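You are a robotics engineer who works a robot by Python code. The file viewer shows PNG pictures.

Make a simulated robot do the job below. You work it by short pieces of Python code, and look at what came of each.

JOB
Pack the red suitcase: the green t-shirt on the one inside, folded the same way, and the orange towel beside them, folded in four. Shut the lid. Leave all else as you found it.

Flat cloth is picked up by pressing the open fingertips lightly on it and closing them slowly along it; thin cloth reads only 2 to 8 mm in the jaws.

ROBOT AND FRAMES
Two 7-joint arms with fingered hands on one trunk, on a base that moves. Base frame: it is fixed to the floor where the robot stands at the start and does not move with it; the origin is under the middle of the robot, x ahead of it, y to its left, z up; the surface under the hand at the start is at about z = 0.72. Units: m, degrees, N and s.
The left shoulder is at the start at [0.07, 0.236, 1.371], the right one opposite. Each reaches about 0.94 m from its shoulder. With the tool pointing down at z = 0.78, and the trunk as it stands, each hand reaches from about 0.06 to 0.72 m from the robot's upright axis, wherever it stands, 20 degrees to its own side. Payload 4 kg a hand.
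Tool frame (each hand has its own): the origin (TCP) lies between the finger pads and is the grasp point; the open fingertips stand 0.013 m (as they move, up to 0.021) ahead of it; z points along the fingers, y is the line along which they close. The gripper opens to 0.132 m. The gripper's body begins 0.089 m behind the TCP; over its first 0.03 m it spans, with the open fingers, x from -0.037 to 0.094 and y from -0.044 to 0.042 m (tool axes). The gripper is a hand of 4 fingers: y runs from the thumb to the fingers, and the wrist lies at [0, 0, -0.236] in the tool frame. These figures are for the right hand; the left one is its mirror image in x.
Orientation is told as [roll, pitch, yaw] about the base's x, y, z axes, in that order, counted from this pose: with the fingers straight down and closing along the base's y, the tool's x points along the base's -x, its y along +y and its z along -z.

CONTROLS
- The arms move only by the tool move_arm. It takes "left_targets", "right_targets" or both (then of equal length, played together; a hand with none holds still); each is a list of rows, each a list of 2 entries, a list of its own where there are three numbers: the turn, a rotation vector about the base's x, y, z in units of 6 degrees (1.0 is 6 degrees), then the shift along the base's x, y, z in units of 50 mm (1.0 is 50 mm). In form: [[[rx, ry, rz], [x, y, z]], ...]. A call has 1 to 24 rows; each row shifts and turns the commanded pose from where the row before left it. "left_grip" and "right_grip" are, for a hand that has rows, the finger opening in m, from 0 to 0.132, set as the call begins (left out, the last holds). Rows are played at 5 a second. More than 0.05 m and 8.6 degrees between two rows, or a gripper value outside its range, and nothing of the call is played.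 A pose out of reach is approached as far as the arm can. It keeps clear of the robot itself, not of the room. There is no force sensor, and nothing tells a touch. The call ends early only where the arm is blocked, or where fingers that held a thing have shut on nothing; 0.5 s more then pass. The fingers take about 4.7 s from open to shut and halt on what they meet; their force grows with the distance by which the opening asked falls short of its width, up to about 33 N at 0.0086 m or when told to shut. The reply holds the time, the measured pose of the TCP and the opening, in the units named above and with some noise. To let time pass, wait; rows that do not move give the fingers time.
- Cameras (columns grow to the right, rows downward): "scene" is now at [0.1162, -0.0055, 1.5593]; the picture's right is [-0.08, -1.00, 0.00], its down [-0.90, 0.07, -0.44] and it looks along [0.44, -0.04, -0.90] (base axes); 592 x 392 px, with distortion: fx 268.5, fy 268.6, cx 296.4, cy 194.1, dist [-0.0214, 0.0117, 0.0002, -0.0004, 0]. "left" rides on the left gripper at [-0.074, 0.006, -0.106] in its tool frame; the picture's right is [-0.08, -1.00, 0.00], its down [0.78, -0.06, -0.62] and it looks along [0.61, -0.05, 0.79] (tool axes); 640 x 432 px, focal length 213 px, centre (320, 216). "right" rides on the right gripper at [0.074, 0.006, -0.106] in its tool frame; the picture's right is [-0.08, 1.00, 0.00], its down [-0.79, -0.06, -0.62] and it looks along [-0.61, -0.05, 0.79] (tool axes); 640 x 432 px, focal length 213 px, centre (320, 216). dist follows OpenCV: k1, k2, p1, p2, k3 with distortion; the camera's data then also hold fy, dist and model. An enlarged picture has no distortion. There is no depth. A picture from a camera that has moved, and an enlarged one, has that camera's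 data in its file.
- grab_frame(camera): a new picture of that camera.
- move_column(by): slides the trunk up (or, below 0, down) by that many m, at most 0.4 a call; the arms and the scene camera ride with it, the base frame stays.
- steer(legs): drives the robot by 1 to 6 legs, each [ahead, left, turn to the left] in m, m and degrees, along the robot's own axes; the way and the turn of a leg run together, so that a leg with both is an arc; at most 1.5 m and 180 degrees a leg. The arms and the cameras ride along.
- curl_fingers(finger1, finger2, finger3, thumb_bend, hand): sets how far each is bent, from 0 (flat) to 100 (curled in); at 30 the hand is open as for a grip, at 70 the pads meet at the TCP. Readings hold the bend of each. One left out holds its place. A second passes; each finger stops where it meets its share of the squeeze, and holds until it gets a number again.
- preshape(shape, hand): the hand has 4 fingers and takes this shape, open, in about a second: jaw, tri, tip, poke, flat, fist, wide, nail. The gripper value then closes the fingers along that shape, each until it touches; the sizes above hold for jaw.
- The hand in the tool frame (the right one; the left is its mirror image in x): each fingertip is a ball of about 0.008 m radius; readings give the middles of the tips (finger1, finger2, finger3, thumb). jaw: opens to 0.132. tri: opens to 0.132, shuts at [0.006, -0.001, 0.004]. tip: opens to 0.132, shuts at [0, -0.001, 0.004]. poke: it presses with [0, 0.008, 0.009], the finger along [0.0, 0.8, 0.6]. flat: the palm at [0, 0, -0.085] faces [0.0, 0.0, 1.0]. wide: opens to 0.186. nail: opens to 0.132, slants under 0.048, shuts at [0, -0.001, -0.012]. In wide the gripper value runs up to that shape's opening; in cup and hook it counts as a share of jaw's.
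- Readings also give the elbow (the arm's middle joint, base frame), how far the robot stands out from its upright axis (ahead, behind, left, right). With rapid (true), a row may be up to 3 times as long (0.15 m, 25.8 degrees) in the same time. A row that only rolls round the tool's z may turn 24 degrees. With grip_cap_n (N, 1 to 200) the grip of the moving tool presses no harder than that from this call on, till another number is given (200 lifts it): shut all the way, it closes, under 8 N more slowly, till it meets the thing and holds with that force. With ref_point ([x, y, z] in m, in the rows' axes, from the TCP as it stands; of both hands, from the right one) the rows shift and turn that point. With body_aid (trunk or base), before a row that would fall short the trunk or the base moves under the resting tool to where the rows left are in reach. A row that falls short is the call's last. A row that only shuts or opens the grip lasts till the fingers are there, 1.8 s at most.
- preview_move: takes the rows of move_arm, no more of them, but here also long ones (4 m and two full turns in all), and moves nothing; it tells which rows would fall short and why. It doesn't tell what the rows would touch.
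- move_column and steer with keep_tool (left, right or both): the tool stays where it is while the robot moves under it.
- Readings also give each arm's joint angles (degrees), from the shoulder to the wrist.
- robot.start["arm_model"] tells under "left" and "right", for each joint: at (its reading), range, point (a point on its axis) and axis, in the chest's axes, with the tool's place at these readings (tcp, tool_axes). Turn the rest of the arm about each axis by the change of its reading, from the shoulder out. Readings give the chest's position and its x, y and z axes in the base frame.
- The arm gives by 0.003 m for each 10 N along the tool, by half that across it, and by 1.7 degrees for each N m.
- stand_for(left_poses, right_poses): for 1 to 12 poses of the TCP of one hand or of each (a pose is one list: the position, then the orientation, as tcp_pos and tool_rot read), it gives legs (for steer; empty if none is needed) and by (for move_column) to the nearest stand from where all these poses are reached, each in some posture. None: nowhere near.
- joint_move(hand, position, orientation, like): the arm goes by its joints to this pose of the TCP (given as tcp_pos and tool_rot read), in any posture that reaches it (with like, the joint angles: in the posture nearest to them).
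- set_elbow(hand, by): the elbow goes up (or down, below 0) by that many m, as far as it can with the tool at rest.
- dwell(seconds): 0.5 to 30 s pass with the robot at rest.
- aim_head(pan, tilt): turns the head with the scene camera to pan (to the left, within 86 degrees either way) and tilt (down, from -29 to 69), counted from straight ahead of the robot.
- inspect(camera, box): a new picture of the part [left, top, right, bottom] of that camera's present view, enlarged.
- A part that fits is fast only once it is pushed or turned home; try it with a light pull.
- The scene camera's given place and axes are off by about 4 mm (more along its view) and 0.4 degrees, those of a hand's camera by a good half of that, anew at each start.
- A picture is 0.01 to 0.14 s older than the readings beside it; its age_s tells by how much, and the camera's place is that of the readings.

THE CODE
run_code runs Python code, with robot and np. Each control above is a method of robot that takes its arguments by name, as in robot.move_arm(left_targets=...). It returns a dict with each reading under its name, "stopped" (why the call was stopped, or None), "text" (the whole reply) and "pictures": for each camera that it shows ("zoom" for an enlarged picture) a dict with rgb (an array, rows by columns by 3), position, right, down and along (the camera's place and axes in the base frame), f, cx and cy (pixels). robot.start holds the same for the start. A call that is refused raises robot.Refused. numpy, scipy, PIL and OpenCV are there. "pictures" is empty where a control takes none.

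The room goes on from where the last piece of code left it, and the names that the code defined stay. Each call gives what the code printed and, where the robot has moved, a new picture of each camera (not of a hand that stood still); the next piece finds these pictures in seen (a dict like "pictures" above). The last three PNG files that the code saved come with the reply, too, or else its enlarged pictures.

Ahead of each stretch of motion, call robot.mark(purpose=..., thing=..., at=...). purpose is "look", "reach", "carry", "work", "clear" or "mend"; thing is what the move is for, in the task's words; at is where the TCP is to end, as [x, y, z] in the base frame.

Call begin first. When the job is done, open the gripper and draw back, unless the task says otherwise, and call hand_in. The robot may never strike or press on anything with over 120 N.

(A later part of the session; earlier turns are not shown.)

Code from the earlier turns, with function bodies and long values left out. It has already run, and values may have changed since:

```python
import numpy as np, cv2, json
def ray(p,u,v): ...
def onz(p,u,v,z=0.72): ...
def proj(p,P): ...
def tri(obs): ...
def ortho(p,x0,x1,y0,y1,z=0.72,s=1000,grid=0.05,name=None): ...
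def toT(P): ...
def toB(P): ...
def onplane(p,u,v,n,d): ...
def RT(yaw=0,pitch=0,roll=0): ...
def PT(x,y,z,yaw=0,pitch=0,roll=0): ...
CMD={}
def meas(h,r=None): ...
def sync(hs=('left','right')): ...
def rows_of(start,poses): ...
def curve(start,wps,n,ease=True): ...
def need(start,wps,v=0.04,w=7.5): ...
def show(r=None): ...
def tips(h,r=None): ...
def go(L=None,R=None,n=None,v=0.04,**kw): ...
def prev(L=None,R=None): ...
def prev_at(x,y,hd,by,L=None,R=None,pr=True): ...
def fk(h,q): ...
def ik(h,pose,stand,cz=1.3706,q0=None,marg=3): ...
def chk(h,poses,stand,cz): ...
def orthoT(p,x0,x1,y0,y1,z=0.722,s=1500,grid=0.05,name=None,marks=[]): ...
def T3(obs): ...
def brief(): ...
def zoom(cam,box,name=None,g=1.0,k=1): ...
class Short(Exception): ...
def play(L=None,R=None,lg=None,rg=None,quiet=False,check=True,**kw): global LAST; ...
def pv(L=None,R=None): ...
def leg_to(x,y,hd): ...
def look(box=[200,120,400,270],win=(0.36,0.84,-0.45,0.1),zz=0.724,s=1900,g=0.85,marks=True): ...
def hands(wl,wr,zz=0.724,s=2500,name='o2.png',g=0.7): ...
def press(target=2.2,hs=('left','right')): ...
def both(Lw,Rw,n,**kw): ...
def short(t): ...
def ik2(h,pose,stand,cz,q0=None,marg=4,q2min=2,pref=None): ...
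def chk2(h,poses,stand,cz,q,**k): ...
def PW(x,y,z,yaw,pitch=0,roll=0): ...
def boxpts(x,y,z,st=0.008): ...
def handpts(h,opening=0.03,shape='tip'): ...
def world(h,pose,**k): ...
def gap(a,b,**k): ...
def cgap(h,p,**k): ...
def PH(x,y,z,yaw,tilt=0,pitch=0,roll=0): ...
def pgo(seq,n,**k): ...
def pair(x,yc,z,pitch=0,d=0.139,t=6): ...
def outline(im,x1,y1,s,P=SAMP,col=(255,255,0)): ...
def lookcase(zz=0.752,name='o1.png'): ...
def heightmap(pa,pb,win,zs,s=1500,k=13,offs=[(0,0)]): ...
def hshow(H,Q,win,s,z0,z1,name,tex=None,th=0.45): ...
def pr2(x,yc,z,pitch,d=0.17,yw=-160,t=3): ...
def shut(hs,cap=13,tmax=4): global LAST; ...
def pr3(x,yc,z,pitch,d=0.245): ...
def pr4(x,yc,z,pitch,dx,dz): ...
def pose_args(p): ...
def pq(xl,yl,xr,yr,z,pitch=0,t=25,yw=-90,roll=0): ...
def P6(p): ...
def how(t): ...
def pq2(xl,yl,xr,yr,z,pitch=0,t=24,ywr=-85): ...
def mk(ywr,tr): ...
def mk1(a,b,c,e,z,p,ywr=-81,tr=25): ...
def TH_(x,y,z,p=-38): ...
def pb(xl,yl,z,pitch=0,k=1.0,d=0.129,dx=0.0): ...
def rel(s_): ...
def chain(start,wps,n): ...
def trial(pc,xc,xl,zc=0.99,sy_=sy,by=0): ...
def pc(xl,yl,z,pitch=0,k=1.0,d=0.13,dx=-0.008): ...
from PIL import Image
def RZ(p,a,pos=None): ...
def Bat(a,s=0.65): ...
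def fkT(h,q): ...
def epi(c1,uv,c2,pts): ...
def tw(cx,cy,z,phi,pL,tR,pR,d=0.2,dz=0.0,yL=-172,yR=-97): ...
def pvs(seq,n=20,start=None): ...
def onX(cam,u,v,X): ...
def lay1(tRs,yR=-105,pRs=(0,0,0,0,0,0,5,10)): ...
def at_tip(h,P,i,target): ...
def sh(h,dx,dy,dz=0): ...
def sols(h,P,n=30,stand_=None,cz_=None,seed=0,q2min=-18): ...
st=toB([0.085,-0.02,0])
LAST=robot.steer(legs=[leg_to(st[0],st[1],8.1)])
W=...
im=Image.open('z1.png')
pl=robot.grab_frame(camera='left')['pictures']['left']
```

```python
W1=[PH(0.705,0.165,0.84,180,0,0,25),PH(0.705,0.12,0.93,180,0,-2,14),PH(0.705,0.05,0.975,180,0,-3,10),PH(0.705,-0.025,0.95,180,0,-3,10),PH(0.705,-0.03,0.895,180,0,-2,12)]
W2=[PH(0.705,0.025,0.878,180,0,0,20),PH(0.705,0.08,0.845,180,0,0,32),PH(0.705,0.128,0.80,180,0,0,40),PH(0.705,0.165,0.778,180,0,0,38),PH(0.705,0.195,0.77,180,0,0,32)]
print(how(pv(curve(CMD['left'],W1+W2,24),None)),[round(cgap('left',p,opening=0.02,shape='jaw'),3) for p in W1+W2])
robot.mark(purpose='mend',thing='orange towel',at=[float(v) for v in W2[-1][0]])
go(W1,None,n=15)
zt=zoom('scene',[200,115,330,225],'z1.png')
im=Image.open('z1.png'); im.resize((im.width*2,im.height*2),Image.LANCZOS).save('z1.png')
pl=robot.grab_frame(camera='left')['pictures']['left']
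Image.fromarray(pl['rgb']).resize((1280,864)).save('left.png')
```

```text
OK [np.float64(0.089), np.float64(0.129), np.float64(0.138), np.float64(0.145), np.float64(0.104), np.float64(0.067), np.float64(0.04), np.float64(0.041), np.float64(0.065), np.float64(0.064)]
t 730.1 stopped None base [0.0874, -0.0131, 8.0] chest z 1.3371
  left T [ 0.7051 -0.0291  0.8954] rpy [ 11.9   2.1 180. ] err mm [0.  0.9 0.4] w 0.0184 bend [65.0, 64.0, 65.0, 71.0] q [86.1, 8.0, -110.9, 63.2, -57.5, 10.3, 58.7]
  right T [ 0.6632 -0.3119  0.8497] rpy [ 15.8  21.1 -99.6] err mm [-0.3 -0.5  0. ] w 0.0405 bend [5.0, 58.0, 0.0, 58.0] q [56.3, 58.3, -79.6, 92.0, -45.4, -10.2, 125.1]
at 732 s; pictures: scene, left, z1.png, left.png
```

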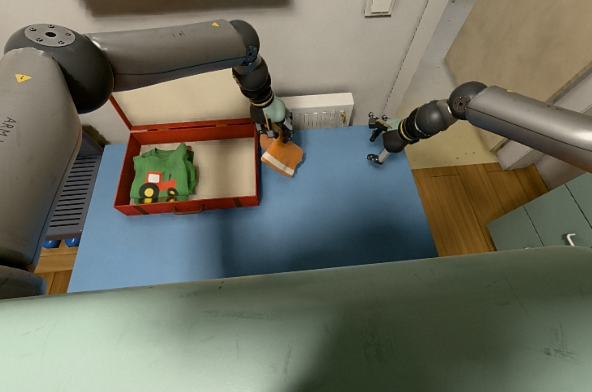

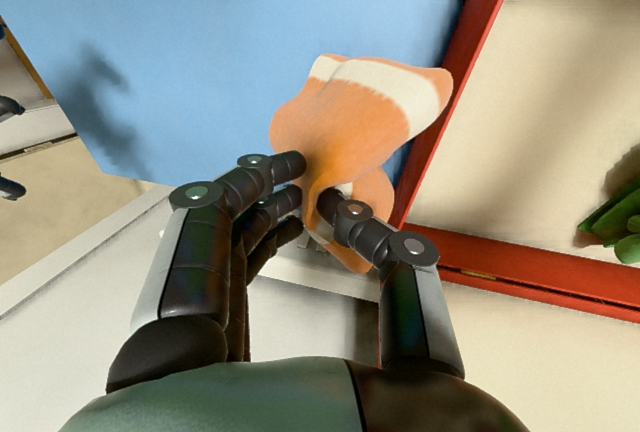

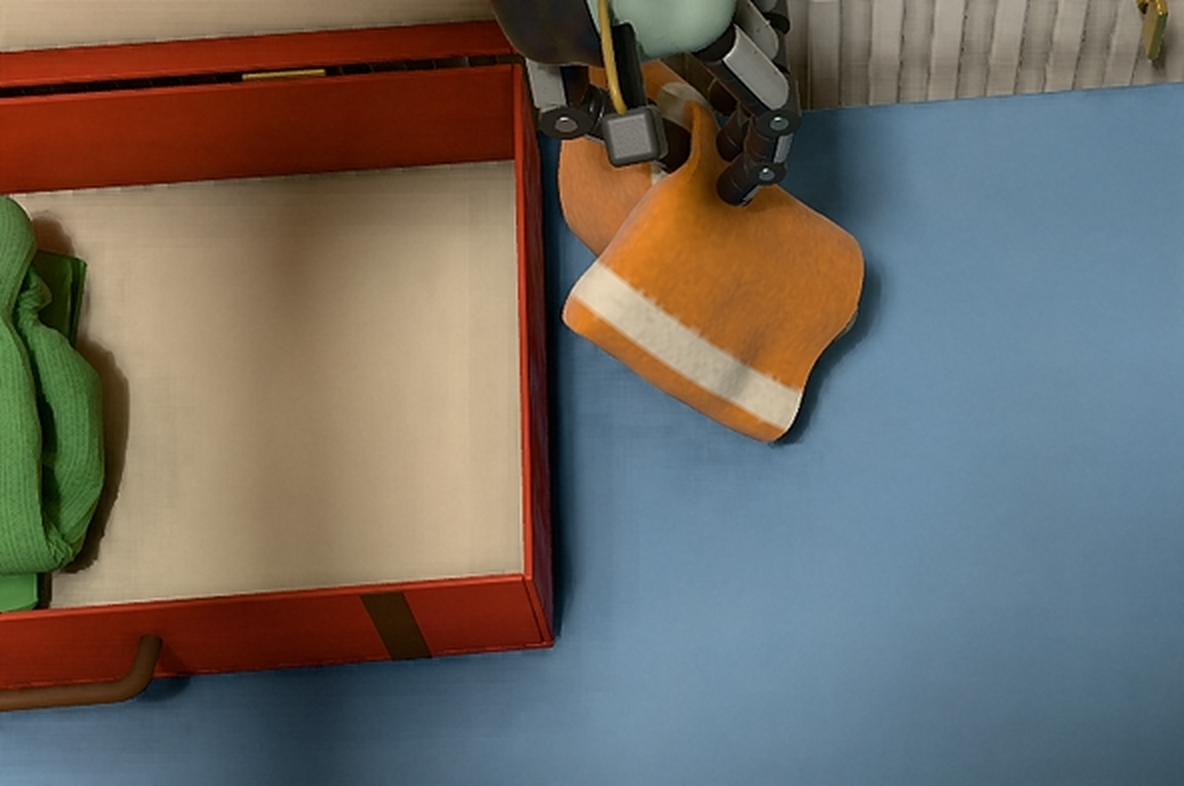

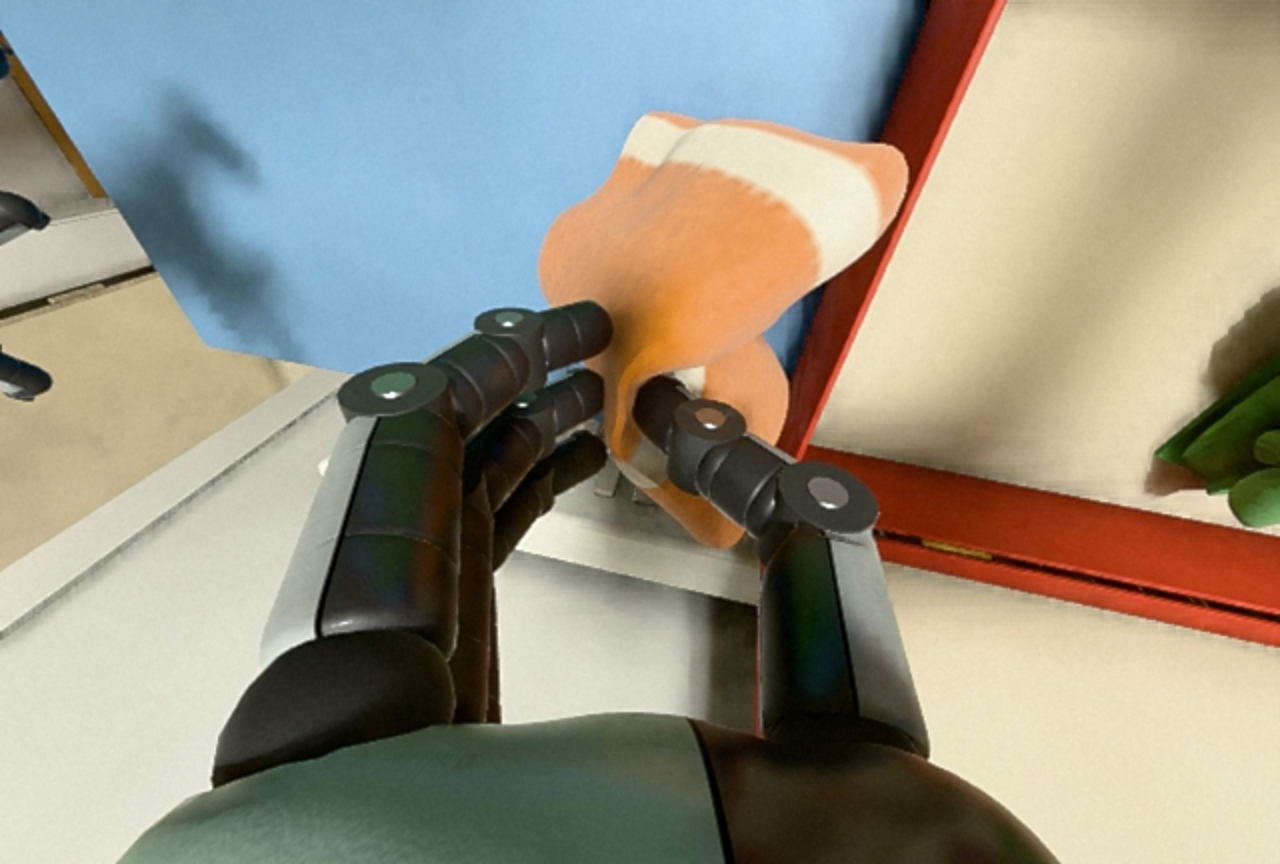

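```python
go(W2[:3],None,n=11)
zt=zoom('scene',[180,115,310,225],'z1.png')
im=Image.open('z1.png'); im.resize((im.width*2,im.height*2),Image.LANCZOS).save('z1.png')
pl=robot.grab_frame(camera='left')['pictures']['left']
Image.fromarray(pl['rgb']).resize((1280,864)).save('left.png')
```

```text
t 735.3 stopped None base [0.0874, -0.0131, 8.0] chest z 1.3347
  left T [0.7045 0.1306 0.801 ] rpy [ 40.2   0.3 179.7] err mm [-0.8  2.5  1. ] w 0.018 bend [65.0, 63.0, 65.0, 71.0] q [69.6, 29.7, -110.2, 51.2, -33.5, 38.9, 34.1]
  right T [ 0.6631 -0.311   0.85  ] rpy [ 15.8  21.1 -99.6] err mm [-0.5  0.3  0.3] w 0.0405 bend [5.0, 58.0, 0.0, 58.0] q [56.5, 58.5, -79.5, 92.2, -45.7, -10.1, 125.3]
at 736 s; pictures: scene, left, z1.png, left.png
```

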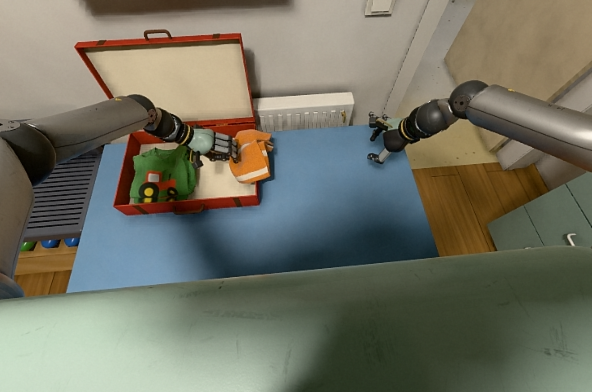

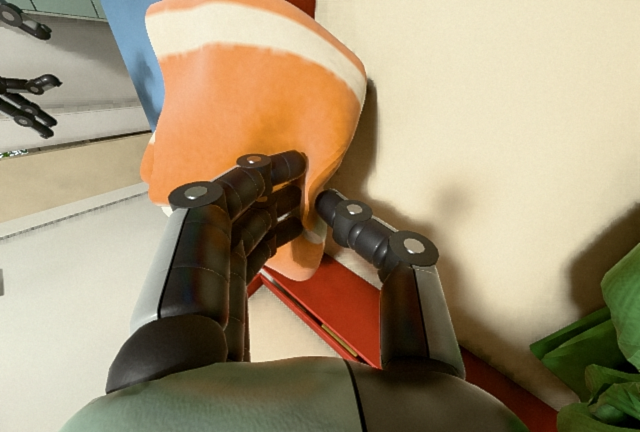

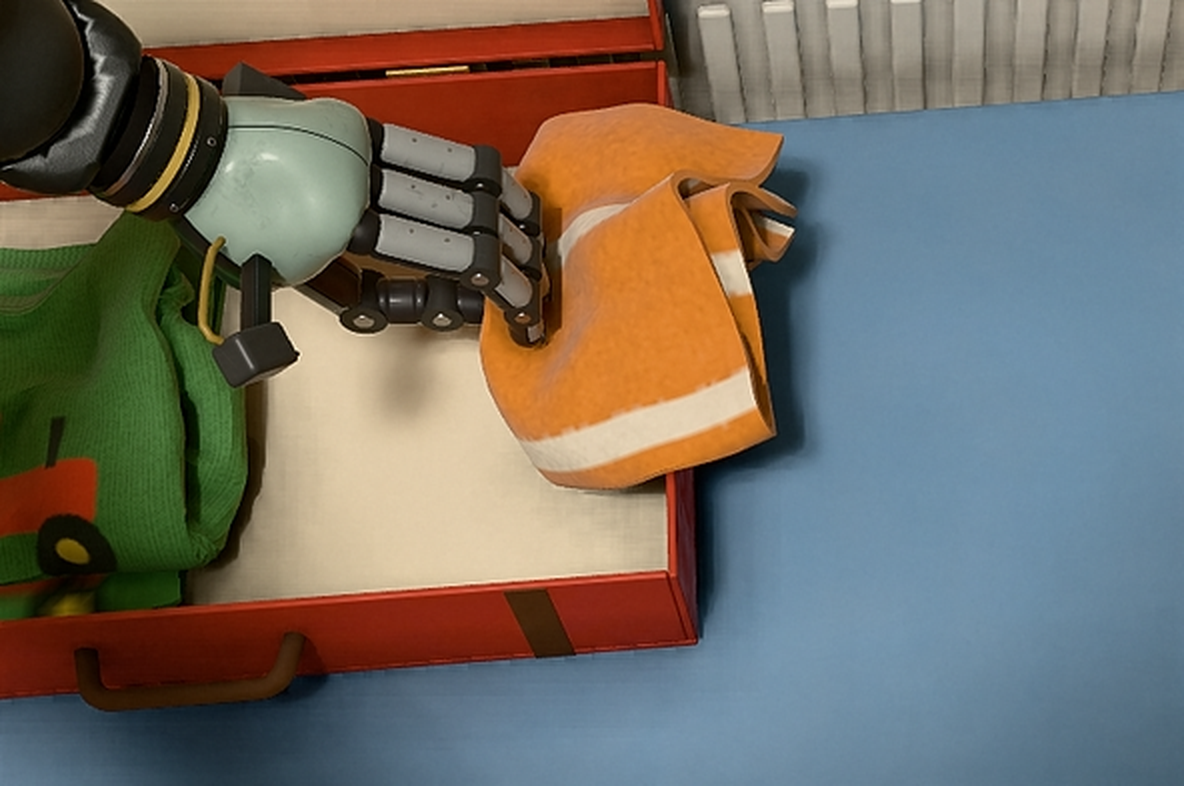

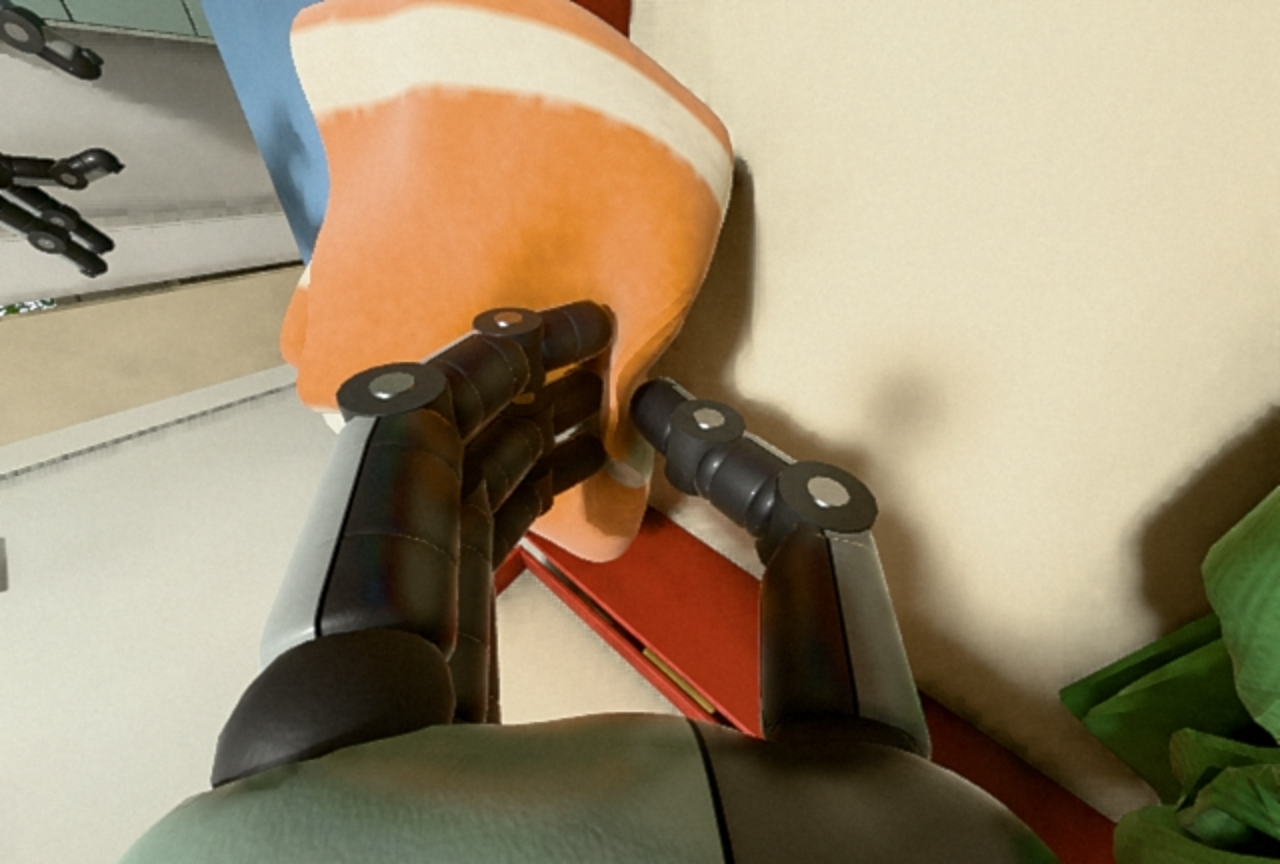

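```python
go([PH(0.705,0.168,0.78,180,0,0,38),PH(0.705,0.205,0.772,180,0,0,30)],None,n=8)
zt=zoom('scene',[170,125,280,215],'z1.png')
im=Image.open('z1.png'); im.resize((im.width*2,im.height*2),Image.LANCZOS).save('z1.png')
pl=robot.grab_frame(camera='left')['pictures']['left']
Image.fromarray(pl['rgb']).resize((1280,864)).save('left.png')
```

```text
t 737.8 stopped None base [0.0874, -0.0131, 8.0] chest z 1.3347
  left T [0.7057 0.2069 0.7733] rpy [  29.9   -0.1 -179.9] err mm [0.4 2.  1.3] w 0.0182 bend [65.0, 63.0, 65.0, 71.0] q [70.8, 29.2, -116.4, 45.4, -36.9, 37.7, 30.8]
  right T [ 0.6631 -0.3113  0.8499] rpy [ 15.8  21.1 -99.6] err mm [-0.4  0.   0.2] w 0.0405 bend [5.0, 58.0, 0.0, 58.0] q [56.5, 58.5, -79.5, 92.2, -45.7, -10.1, 125.3]
at 738 s; pictures: scene, left, z1.png, left.png
```

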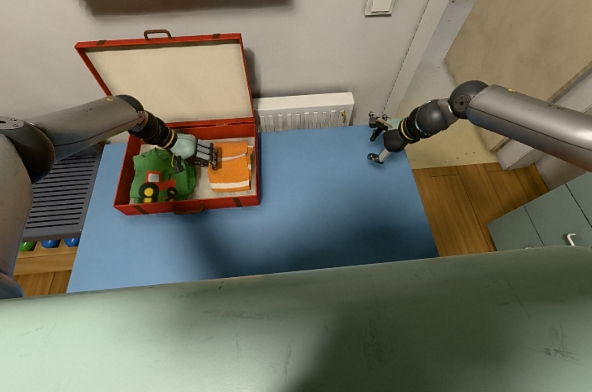

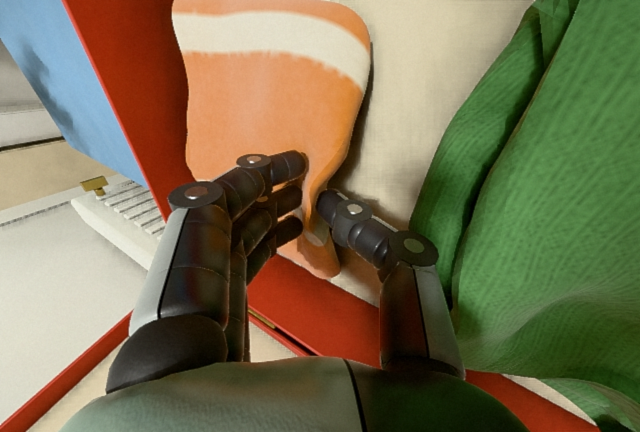

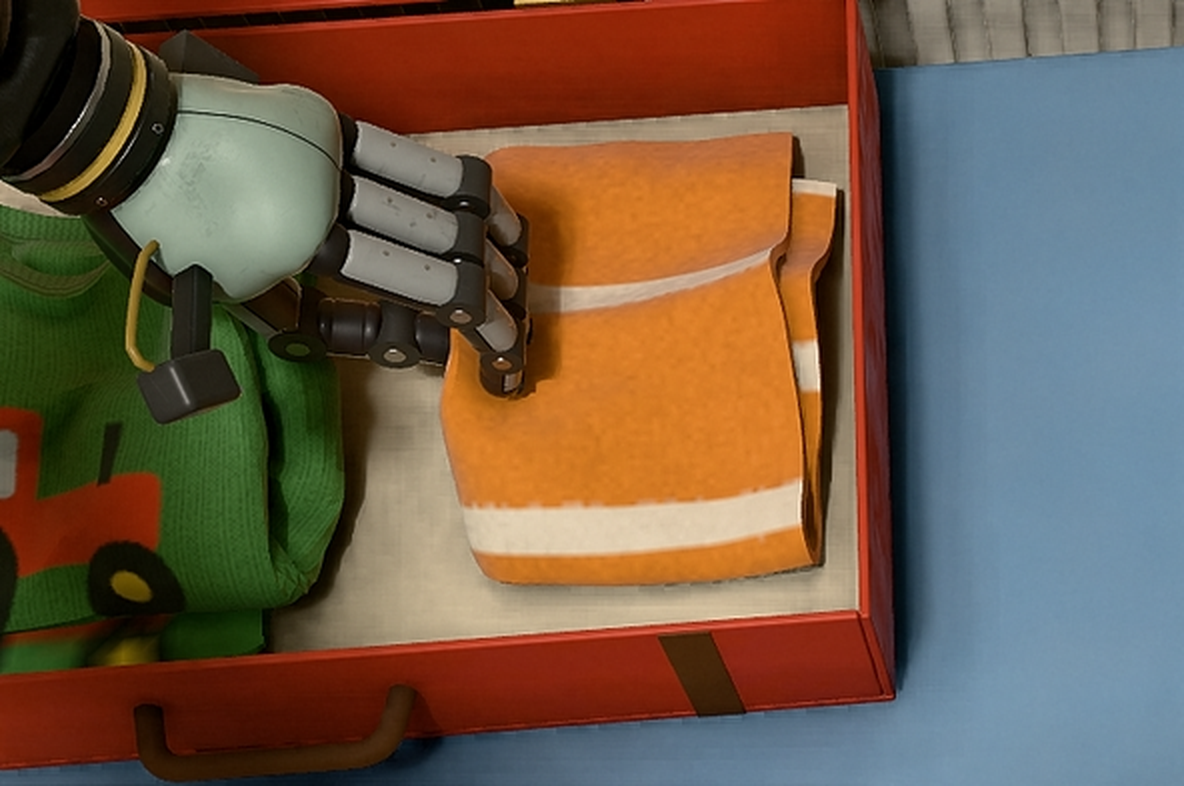

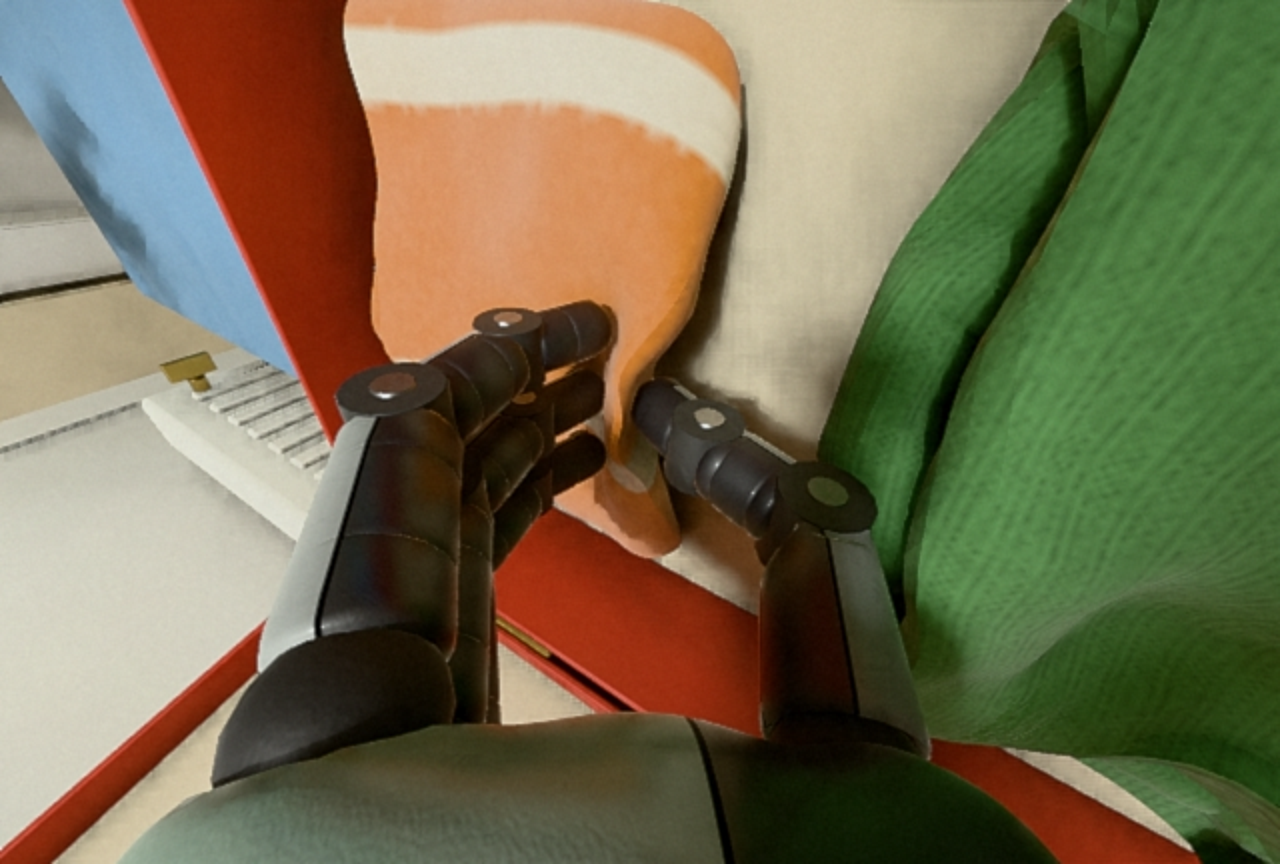

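```python
go([PH(0.704,0.205,0.760,180,0,0,14)],None,n=3,quiet=True)
robot.mark(purpose='clear',thing='orange towel',at=[float(v) for v in toB([0.69,0.26,0.90])])
play([CMD['left']]*2+[PH(0.704,0.208,0.761,180,0,0,12),PH(0.704,0.212,0.764,180,0,0,10),PH(0.704,0.216,0.77,180,0,0,8)],None,lg=0.042,quiet=True); brief()
go([PH(0.704,0.226,0.80,180,0,0,8),PH(0.70,0.245,0.86,180,0,-4,10),PH(0.69,0.27,0.905,180,0,-8,14)],None,n=7)
zc=lookcase(0.74)
zt=zoom('scene',[170,125,280,215],'z1.png')
im=Image.open('z1.png'); im.resize((im.width*2,im.height*2),Image.LANCZOS).save('z1.png')
pl=robot.grab_frame(camera='left')['pictures']['left']
Image.fromarray(pl['rgb']).resize((1280,864)).save('left.png')
```

```text
741.6  | l cmd z 0.7700 dz 0.2 tipz [4.6 4.9 5.2 2.9] tipy [ 28.8  29.3  28.9 -30.7] w 0.0425 | r cmd z 0.8497 dz 0.2 tipz [ -8.3   4.9 -13.    5. ] tipy [ 98.   28.3 102.5 -28.9] w 0.0405
t 743.7 stopped None base [0.0874, -0.0131, 8.0] chest z 1.3349
  left T [0.6899 0.2714 0.9043] rpy [  14.1    8.1 -180. ] err mm [-0.3  1.4 -0.7] w 0.0423 bend [57.0, 57.0, 57.0, 57.0] q [93.2, 48.3, -119.9, 83.8, -47.7, 11.4, 37.5]
  right T [ 0.6633 -0.3111  0.8498] rpy [ 15.8  21.1 -99.6] err mm [-0.3  0.3  0.1] w 0.0405 bend [5.0, 58.0, 0.0, 58.0] q [56.4, 58.4, -79.5, 92.1, -45.7, -10.1, 125.2]
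at 744 s; pictures: scene, left, o1.png, z1.png, left.png
```

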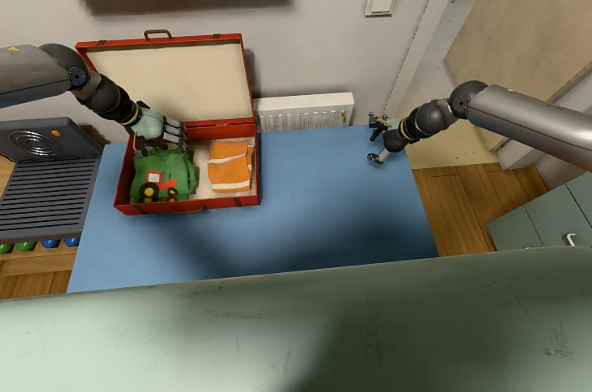

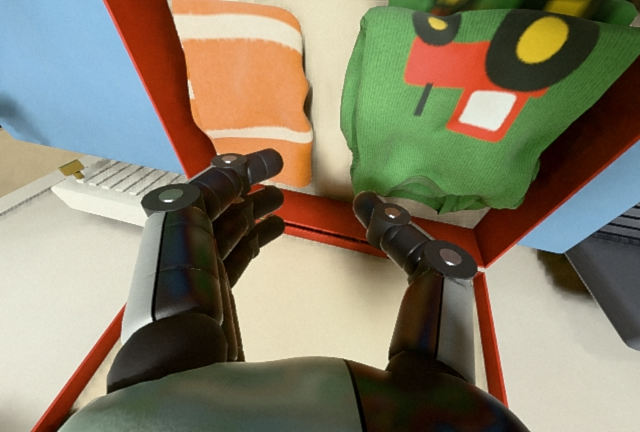

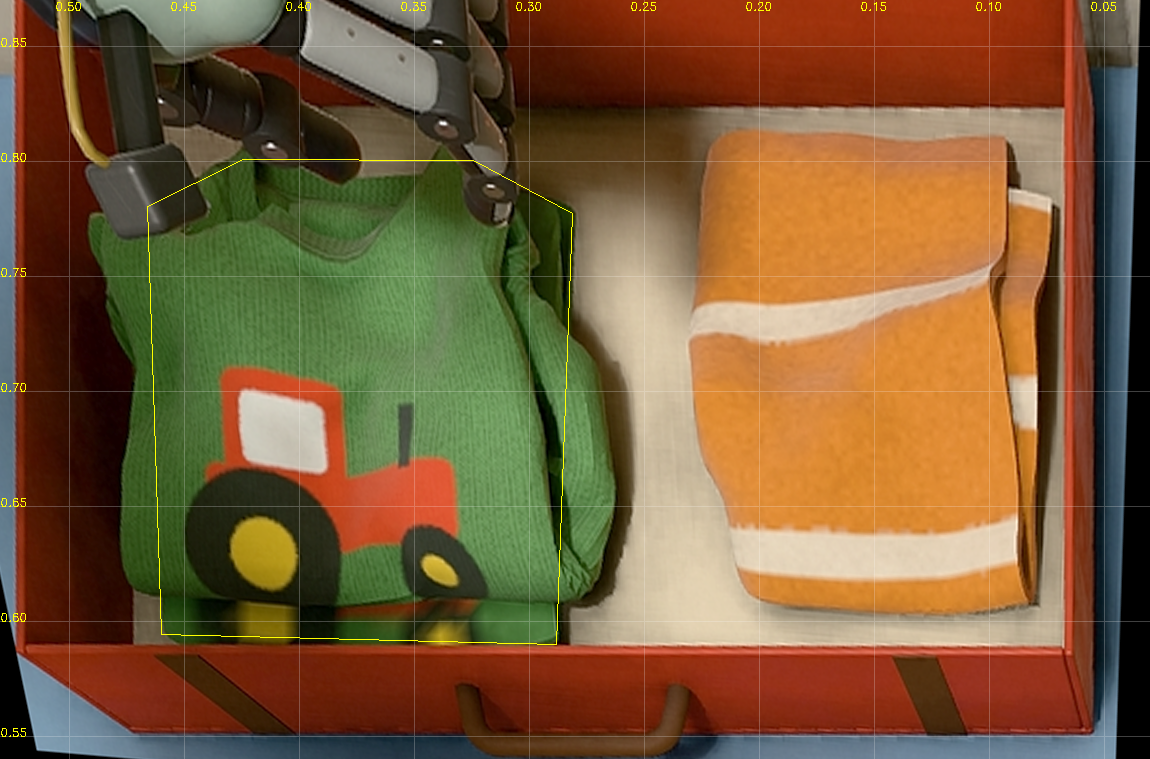

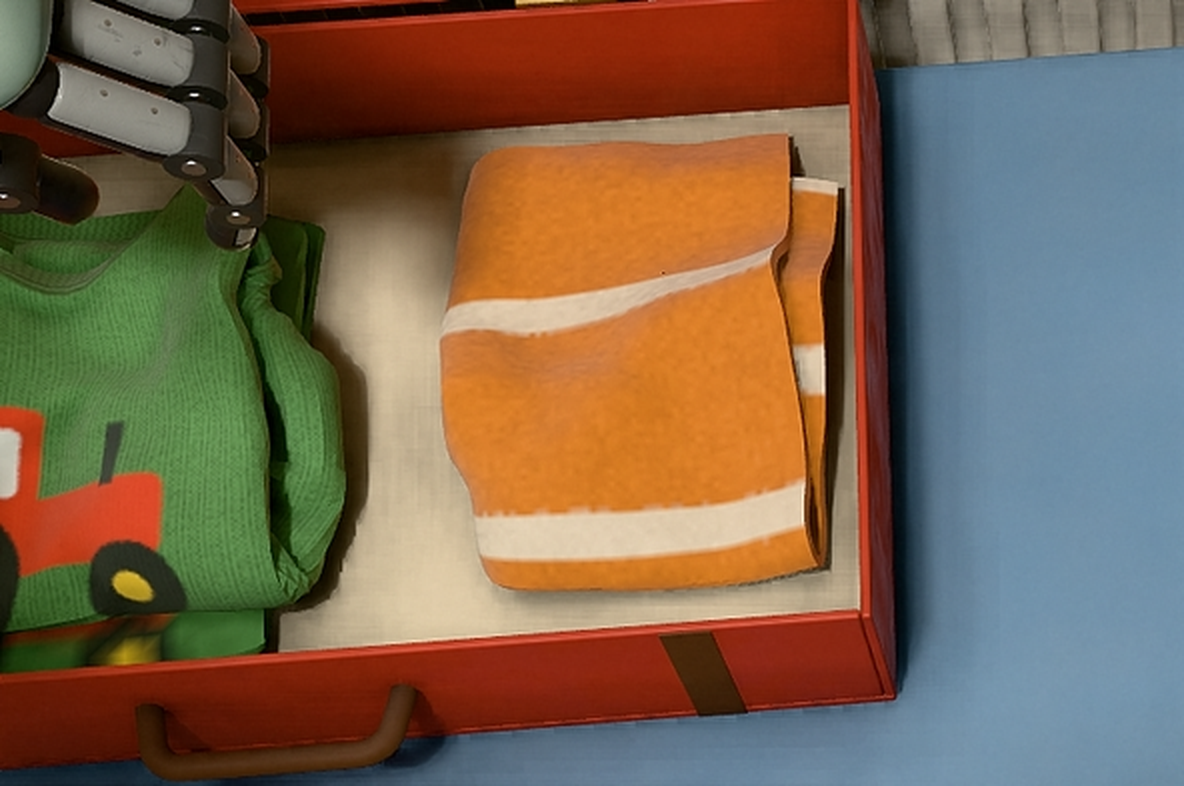

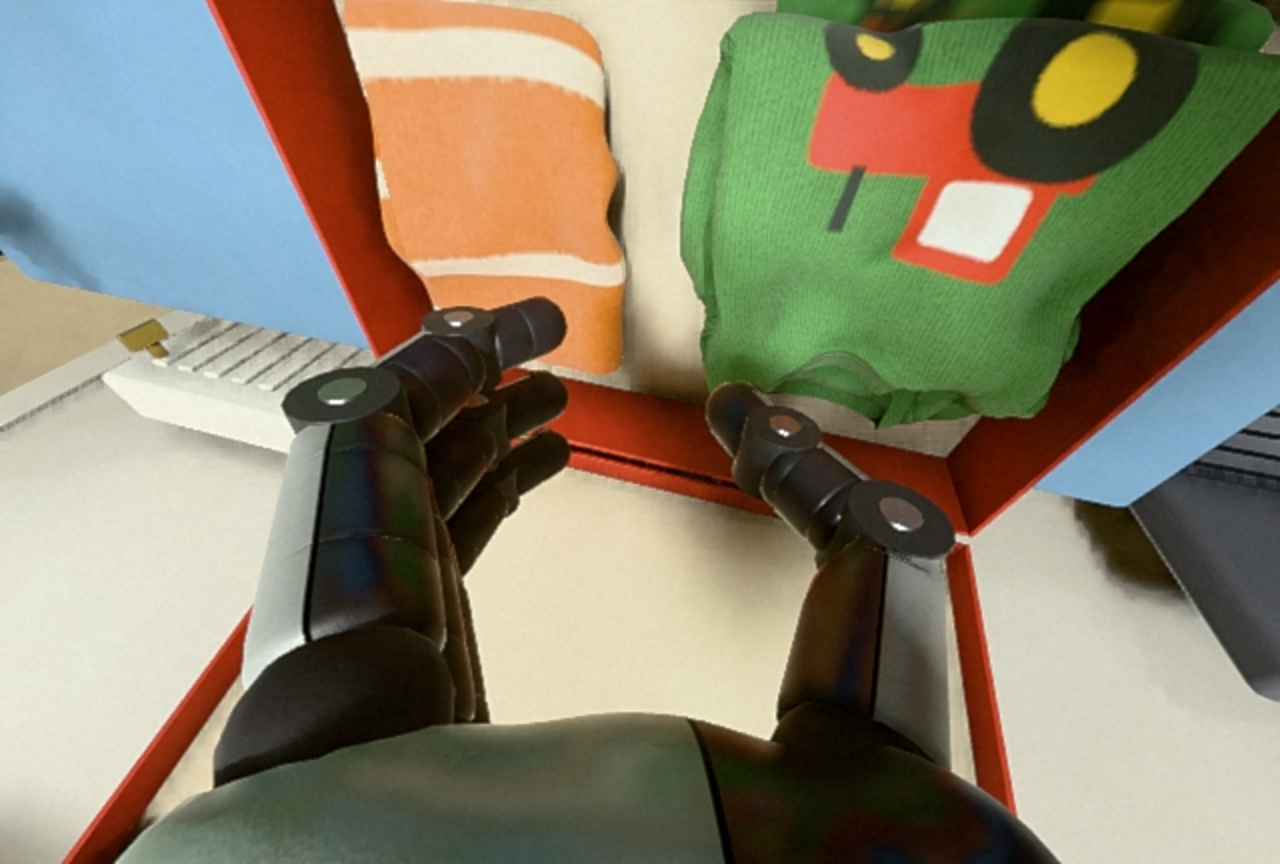

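```python
zs=zoom('scene',[125,135,265,215],'z1.png')
zt=zoom('scene',[200,135,262,200],'z1.png')
zl=zoom('left',[160,0,340,200],'z2.png')
zl2=zoom('left',[330,0,640,230],'z3.png')
zs2=zoom('scene',[125,140,205,205],'z0.png')
print(zt['rgb'].shape,zl['rgb'].shape,zl2['rgb'].shape,zs2['rgb'].shape)
Image.fromarray(np.hstack([cv2.resize(zt['rgb'],None,fx=1.8,fy=1.8),cv2.resize(zl['rgb'],(int(zl['rgb'].shape[1]*zt['rgb'].shape[0]*1.8/zl['rgb'].shape[0]),int(round(zt['rgb'].shape[0]*1.8))))])).save('c1.png')
win=(0.58,0.82,0.25,0.48)
H,Q,res=heightmap(zs2,zl2,win,np.arange(0.725,0.83,0.002),s=1500,offs=[(0,0),(0,0.003),(0,0.006),(0.003,0.003),(-0.003,0.003),(-0.003,0.006)]); print(res)
hshow(H,Q,win,1500,0.73,0.82,'h1.png')
Image.fromarray(np.hstack([cv2.resize(zs2['rgb'],(int(zs2['rgb'].shape[1]*600/zs2['rgb'].shape[0]),600)),cv2.resize(zl2['rgb'],(int(zl2['rgb'].shape[1]*600/zl2['rgb'].shape[0]),600))])).save('c2.png')
```

```text
(393, 592, 3) (432, 640, 3) (432, 640, 3) (393, 592, 3)
[((0, 0), 0.349), ((0, 0.003), 0.431), ((0, 0.006), 0.457), ((0.003, 0.003), 0.414), ((-0.003, 0.003), 0.471), ((-0.003, 0.006), 0.502)]
at 744 s; pictures: z0.png, h1.png, c2.png
```

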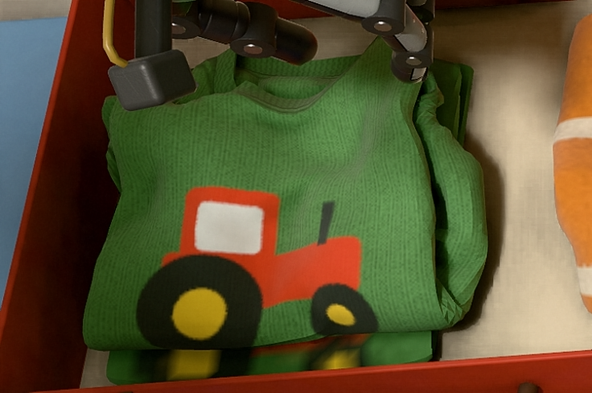

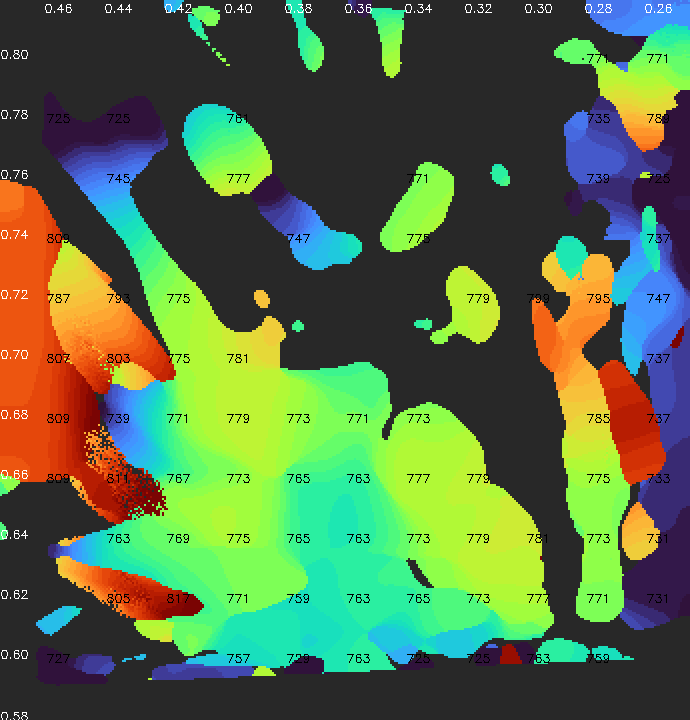

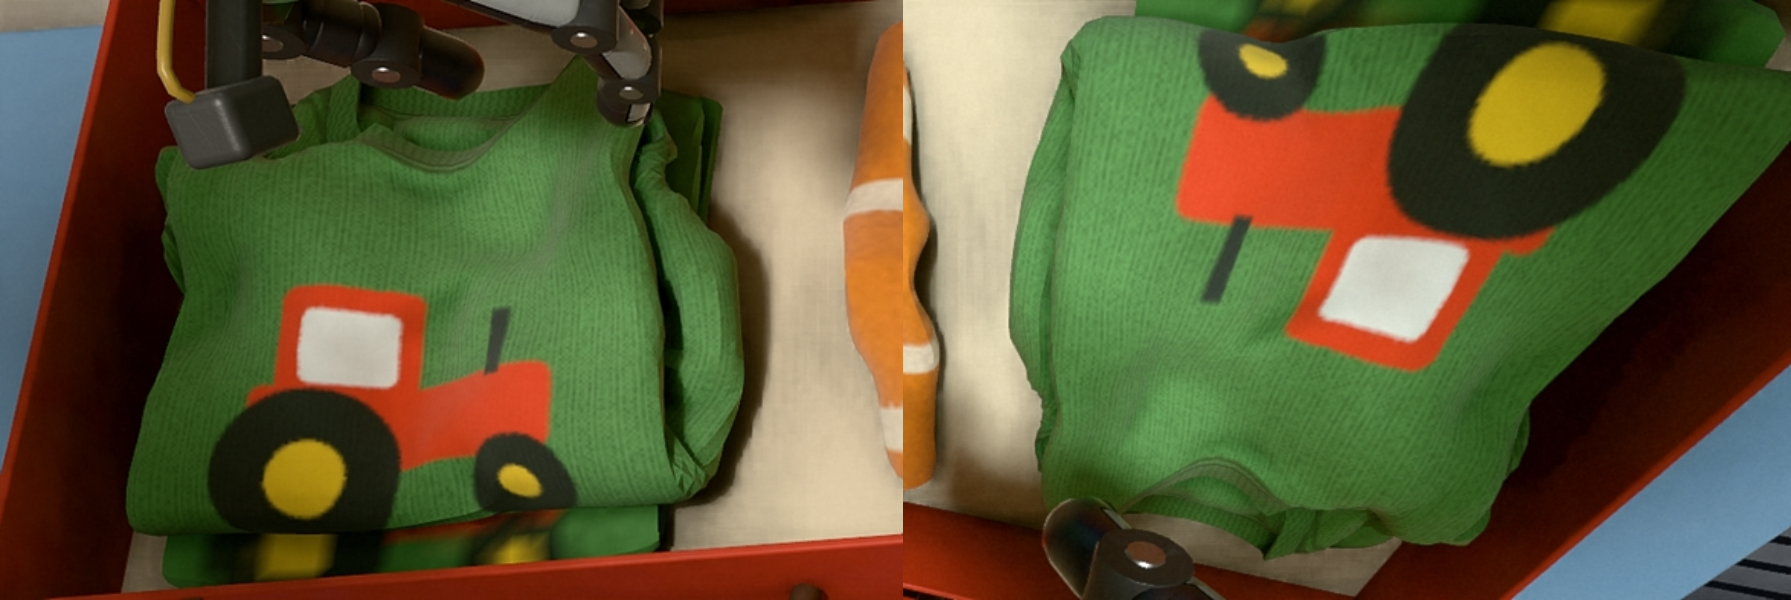

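```python
Image.fromarray(np.hstack([cv2.resize(zt['rgb'],None,fx=1.6,fy=1.6)[:628],cv2.resize(zl['rgb'],None,fx=628/432,fy=628/432)[:628]])).save('c1.png')
ze=zoom('scene',[240,135,262,170],'z1.png'); ze2=zoom('scene',[225,170,262,200],'z2.png')
for n_ in ('z1.png','z2.png'):
    im=Image.open(n_); a=np.array(im); Image.fromarray((255*(a/a.max())**0.75).astype(np.uint8)).resize((im.width*2,im.height*2),Image.LANCZOS).save(n_)
Image.open('c1.png').save('c1.png')
```

```text
at 744 s; pictures: z1.png, z2.png, c1.png
```

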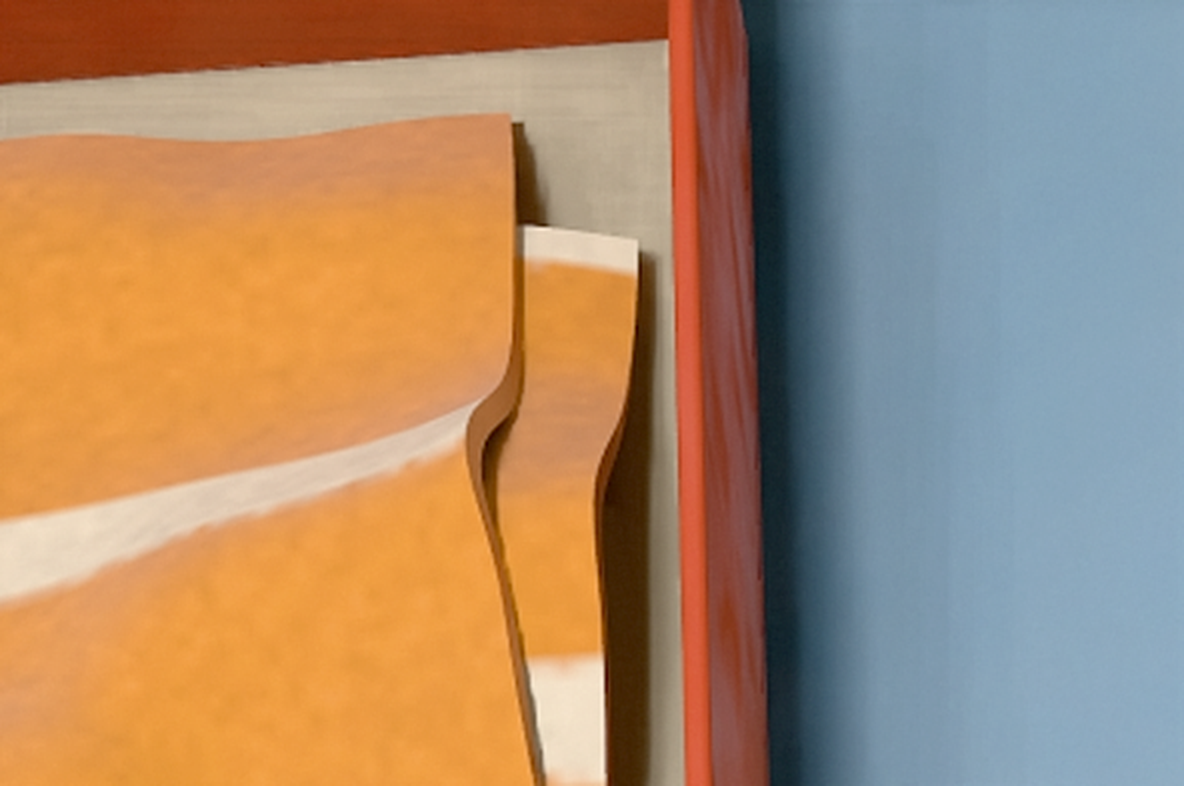

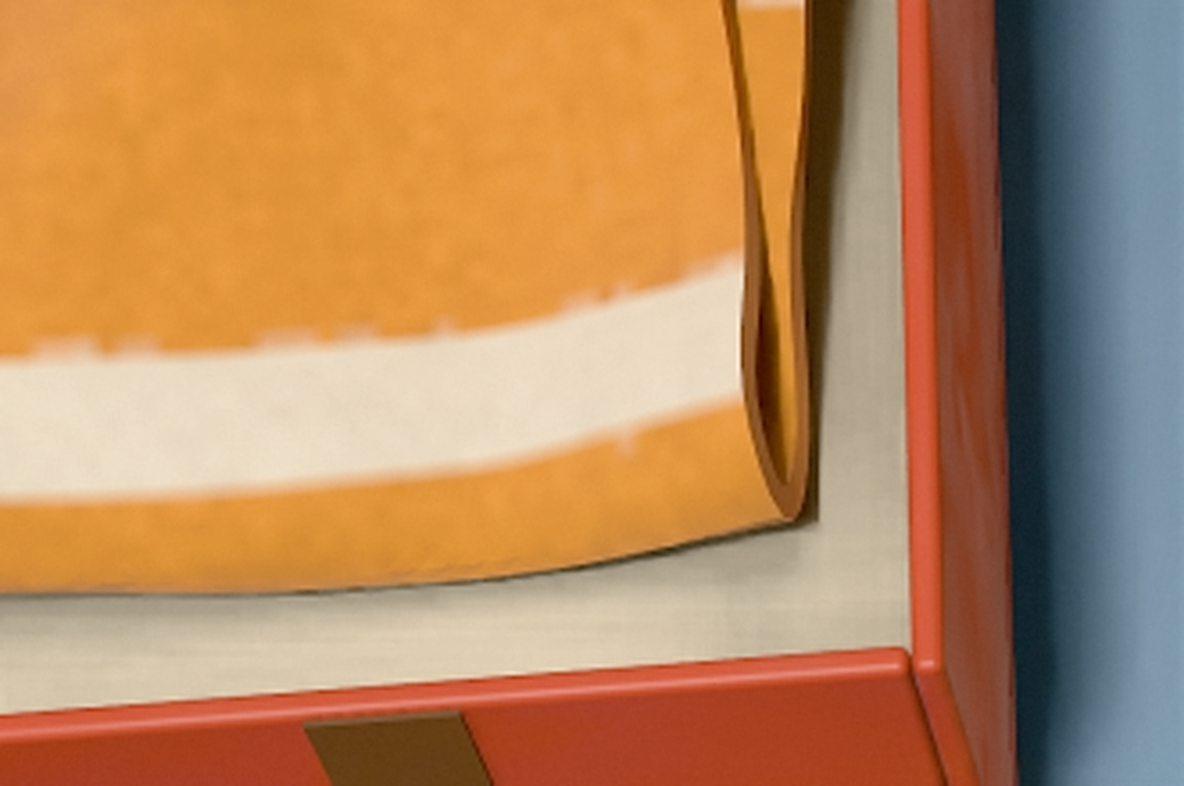

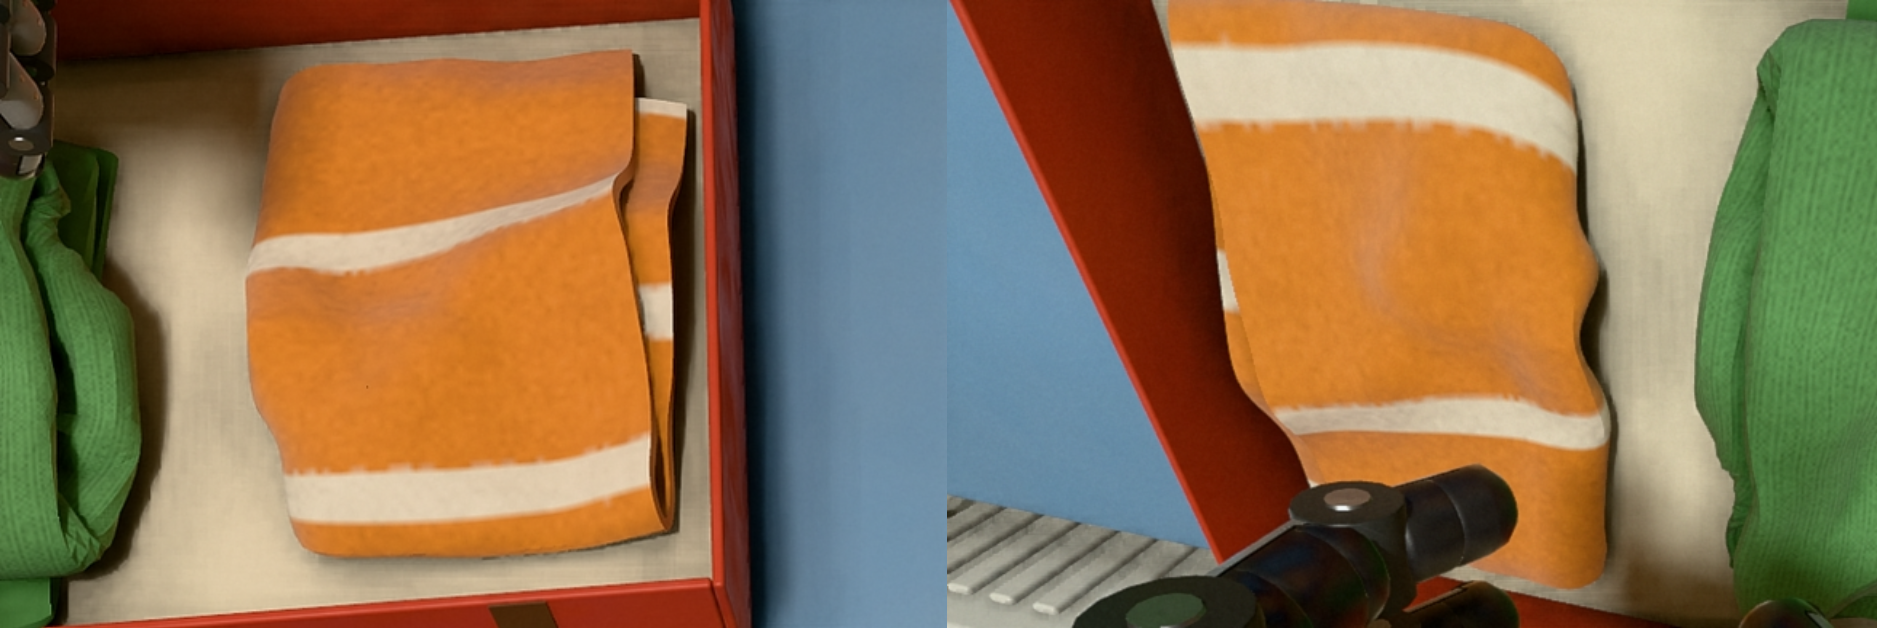

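```python
Lw=[PH(0.70,0.20,0.88,-135,-3,-10,0),PH(0.715,0.135,0.82,-95,-3,-4,0),PH(0.718,0.13,0.775,-90,0,0,1.2),PH(0.72,0.13,0.745,-90,0,0,1.2)]
print(how(pv(curve(CMD['left'],Lw,16),None)),[round(cgap('left',p,opening=0.042,shape='jaw'),3) for p in Lw])
def uvz(c,u,v,k): return (c,u/k,v/k)
kL=628/432
for nm,a,b in (('stripe2 right',(614,182),(1277-947,418)),('stripe2 left',(250,262),(1605-947,430)),('stripe1 far right',(648,434),(1198-947,124)),('stripe1 near right',(650,485),(1175-947,45)),('inner stripe',(670,284),(1224-947,310))):
    print(nm,T3([uvz(zt,*a,1.6),uvz(zl,*b,kL)]))
```

```text
OK [np.float64(0.104), np.float64(0.044), np.float64(0.032), np.float64(0.032)]
stripe2 right (array([0.7273, 0.0932, 0.778 ]), array([0.002, 0.002]))
stripe2 left (array([0.7203, 0.2235, 0.7564]), array([0.0026, 0.0026]))
stripe1 far right (array([0.6382, 0.0847, 0.7583]), array([0.0026, 0.0026]))
stripe1 near right (array([0.6195, 0.0844, 0.7566]), array([0.0026, 0.0026]))
inner stripe (array([0.6925, 0.0758, 0.7661]), array([0.0027, 0.0027]))
at 744 s; pictures: scene
```

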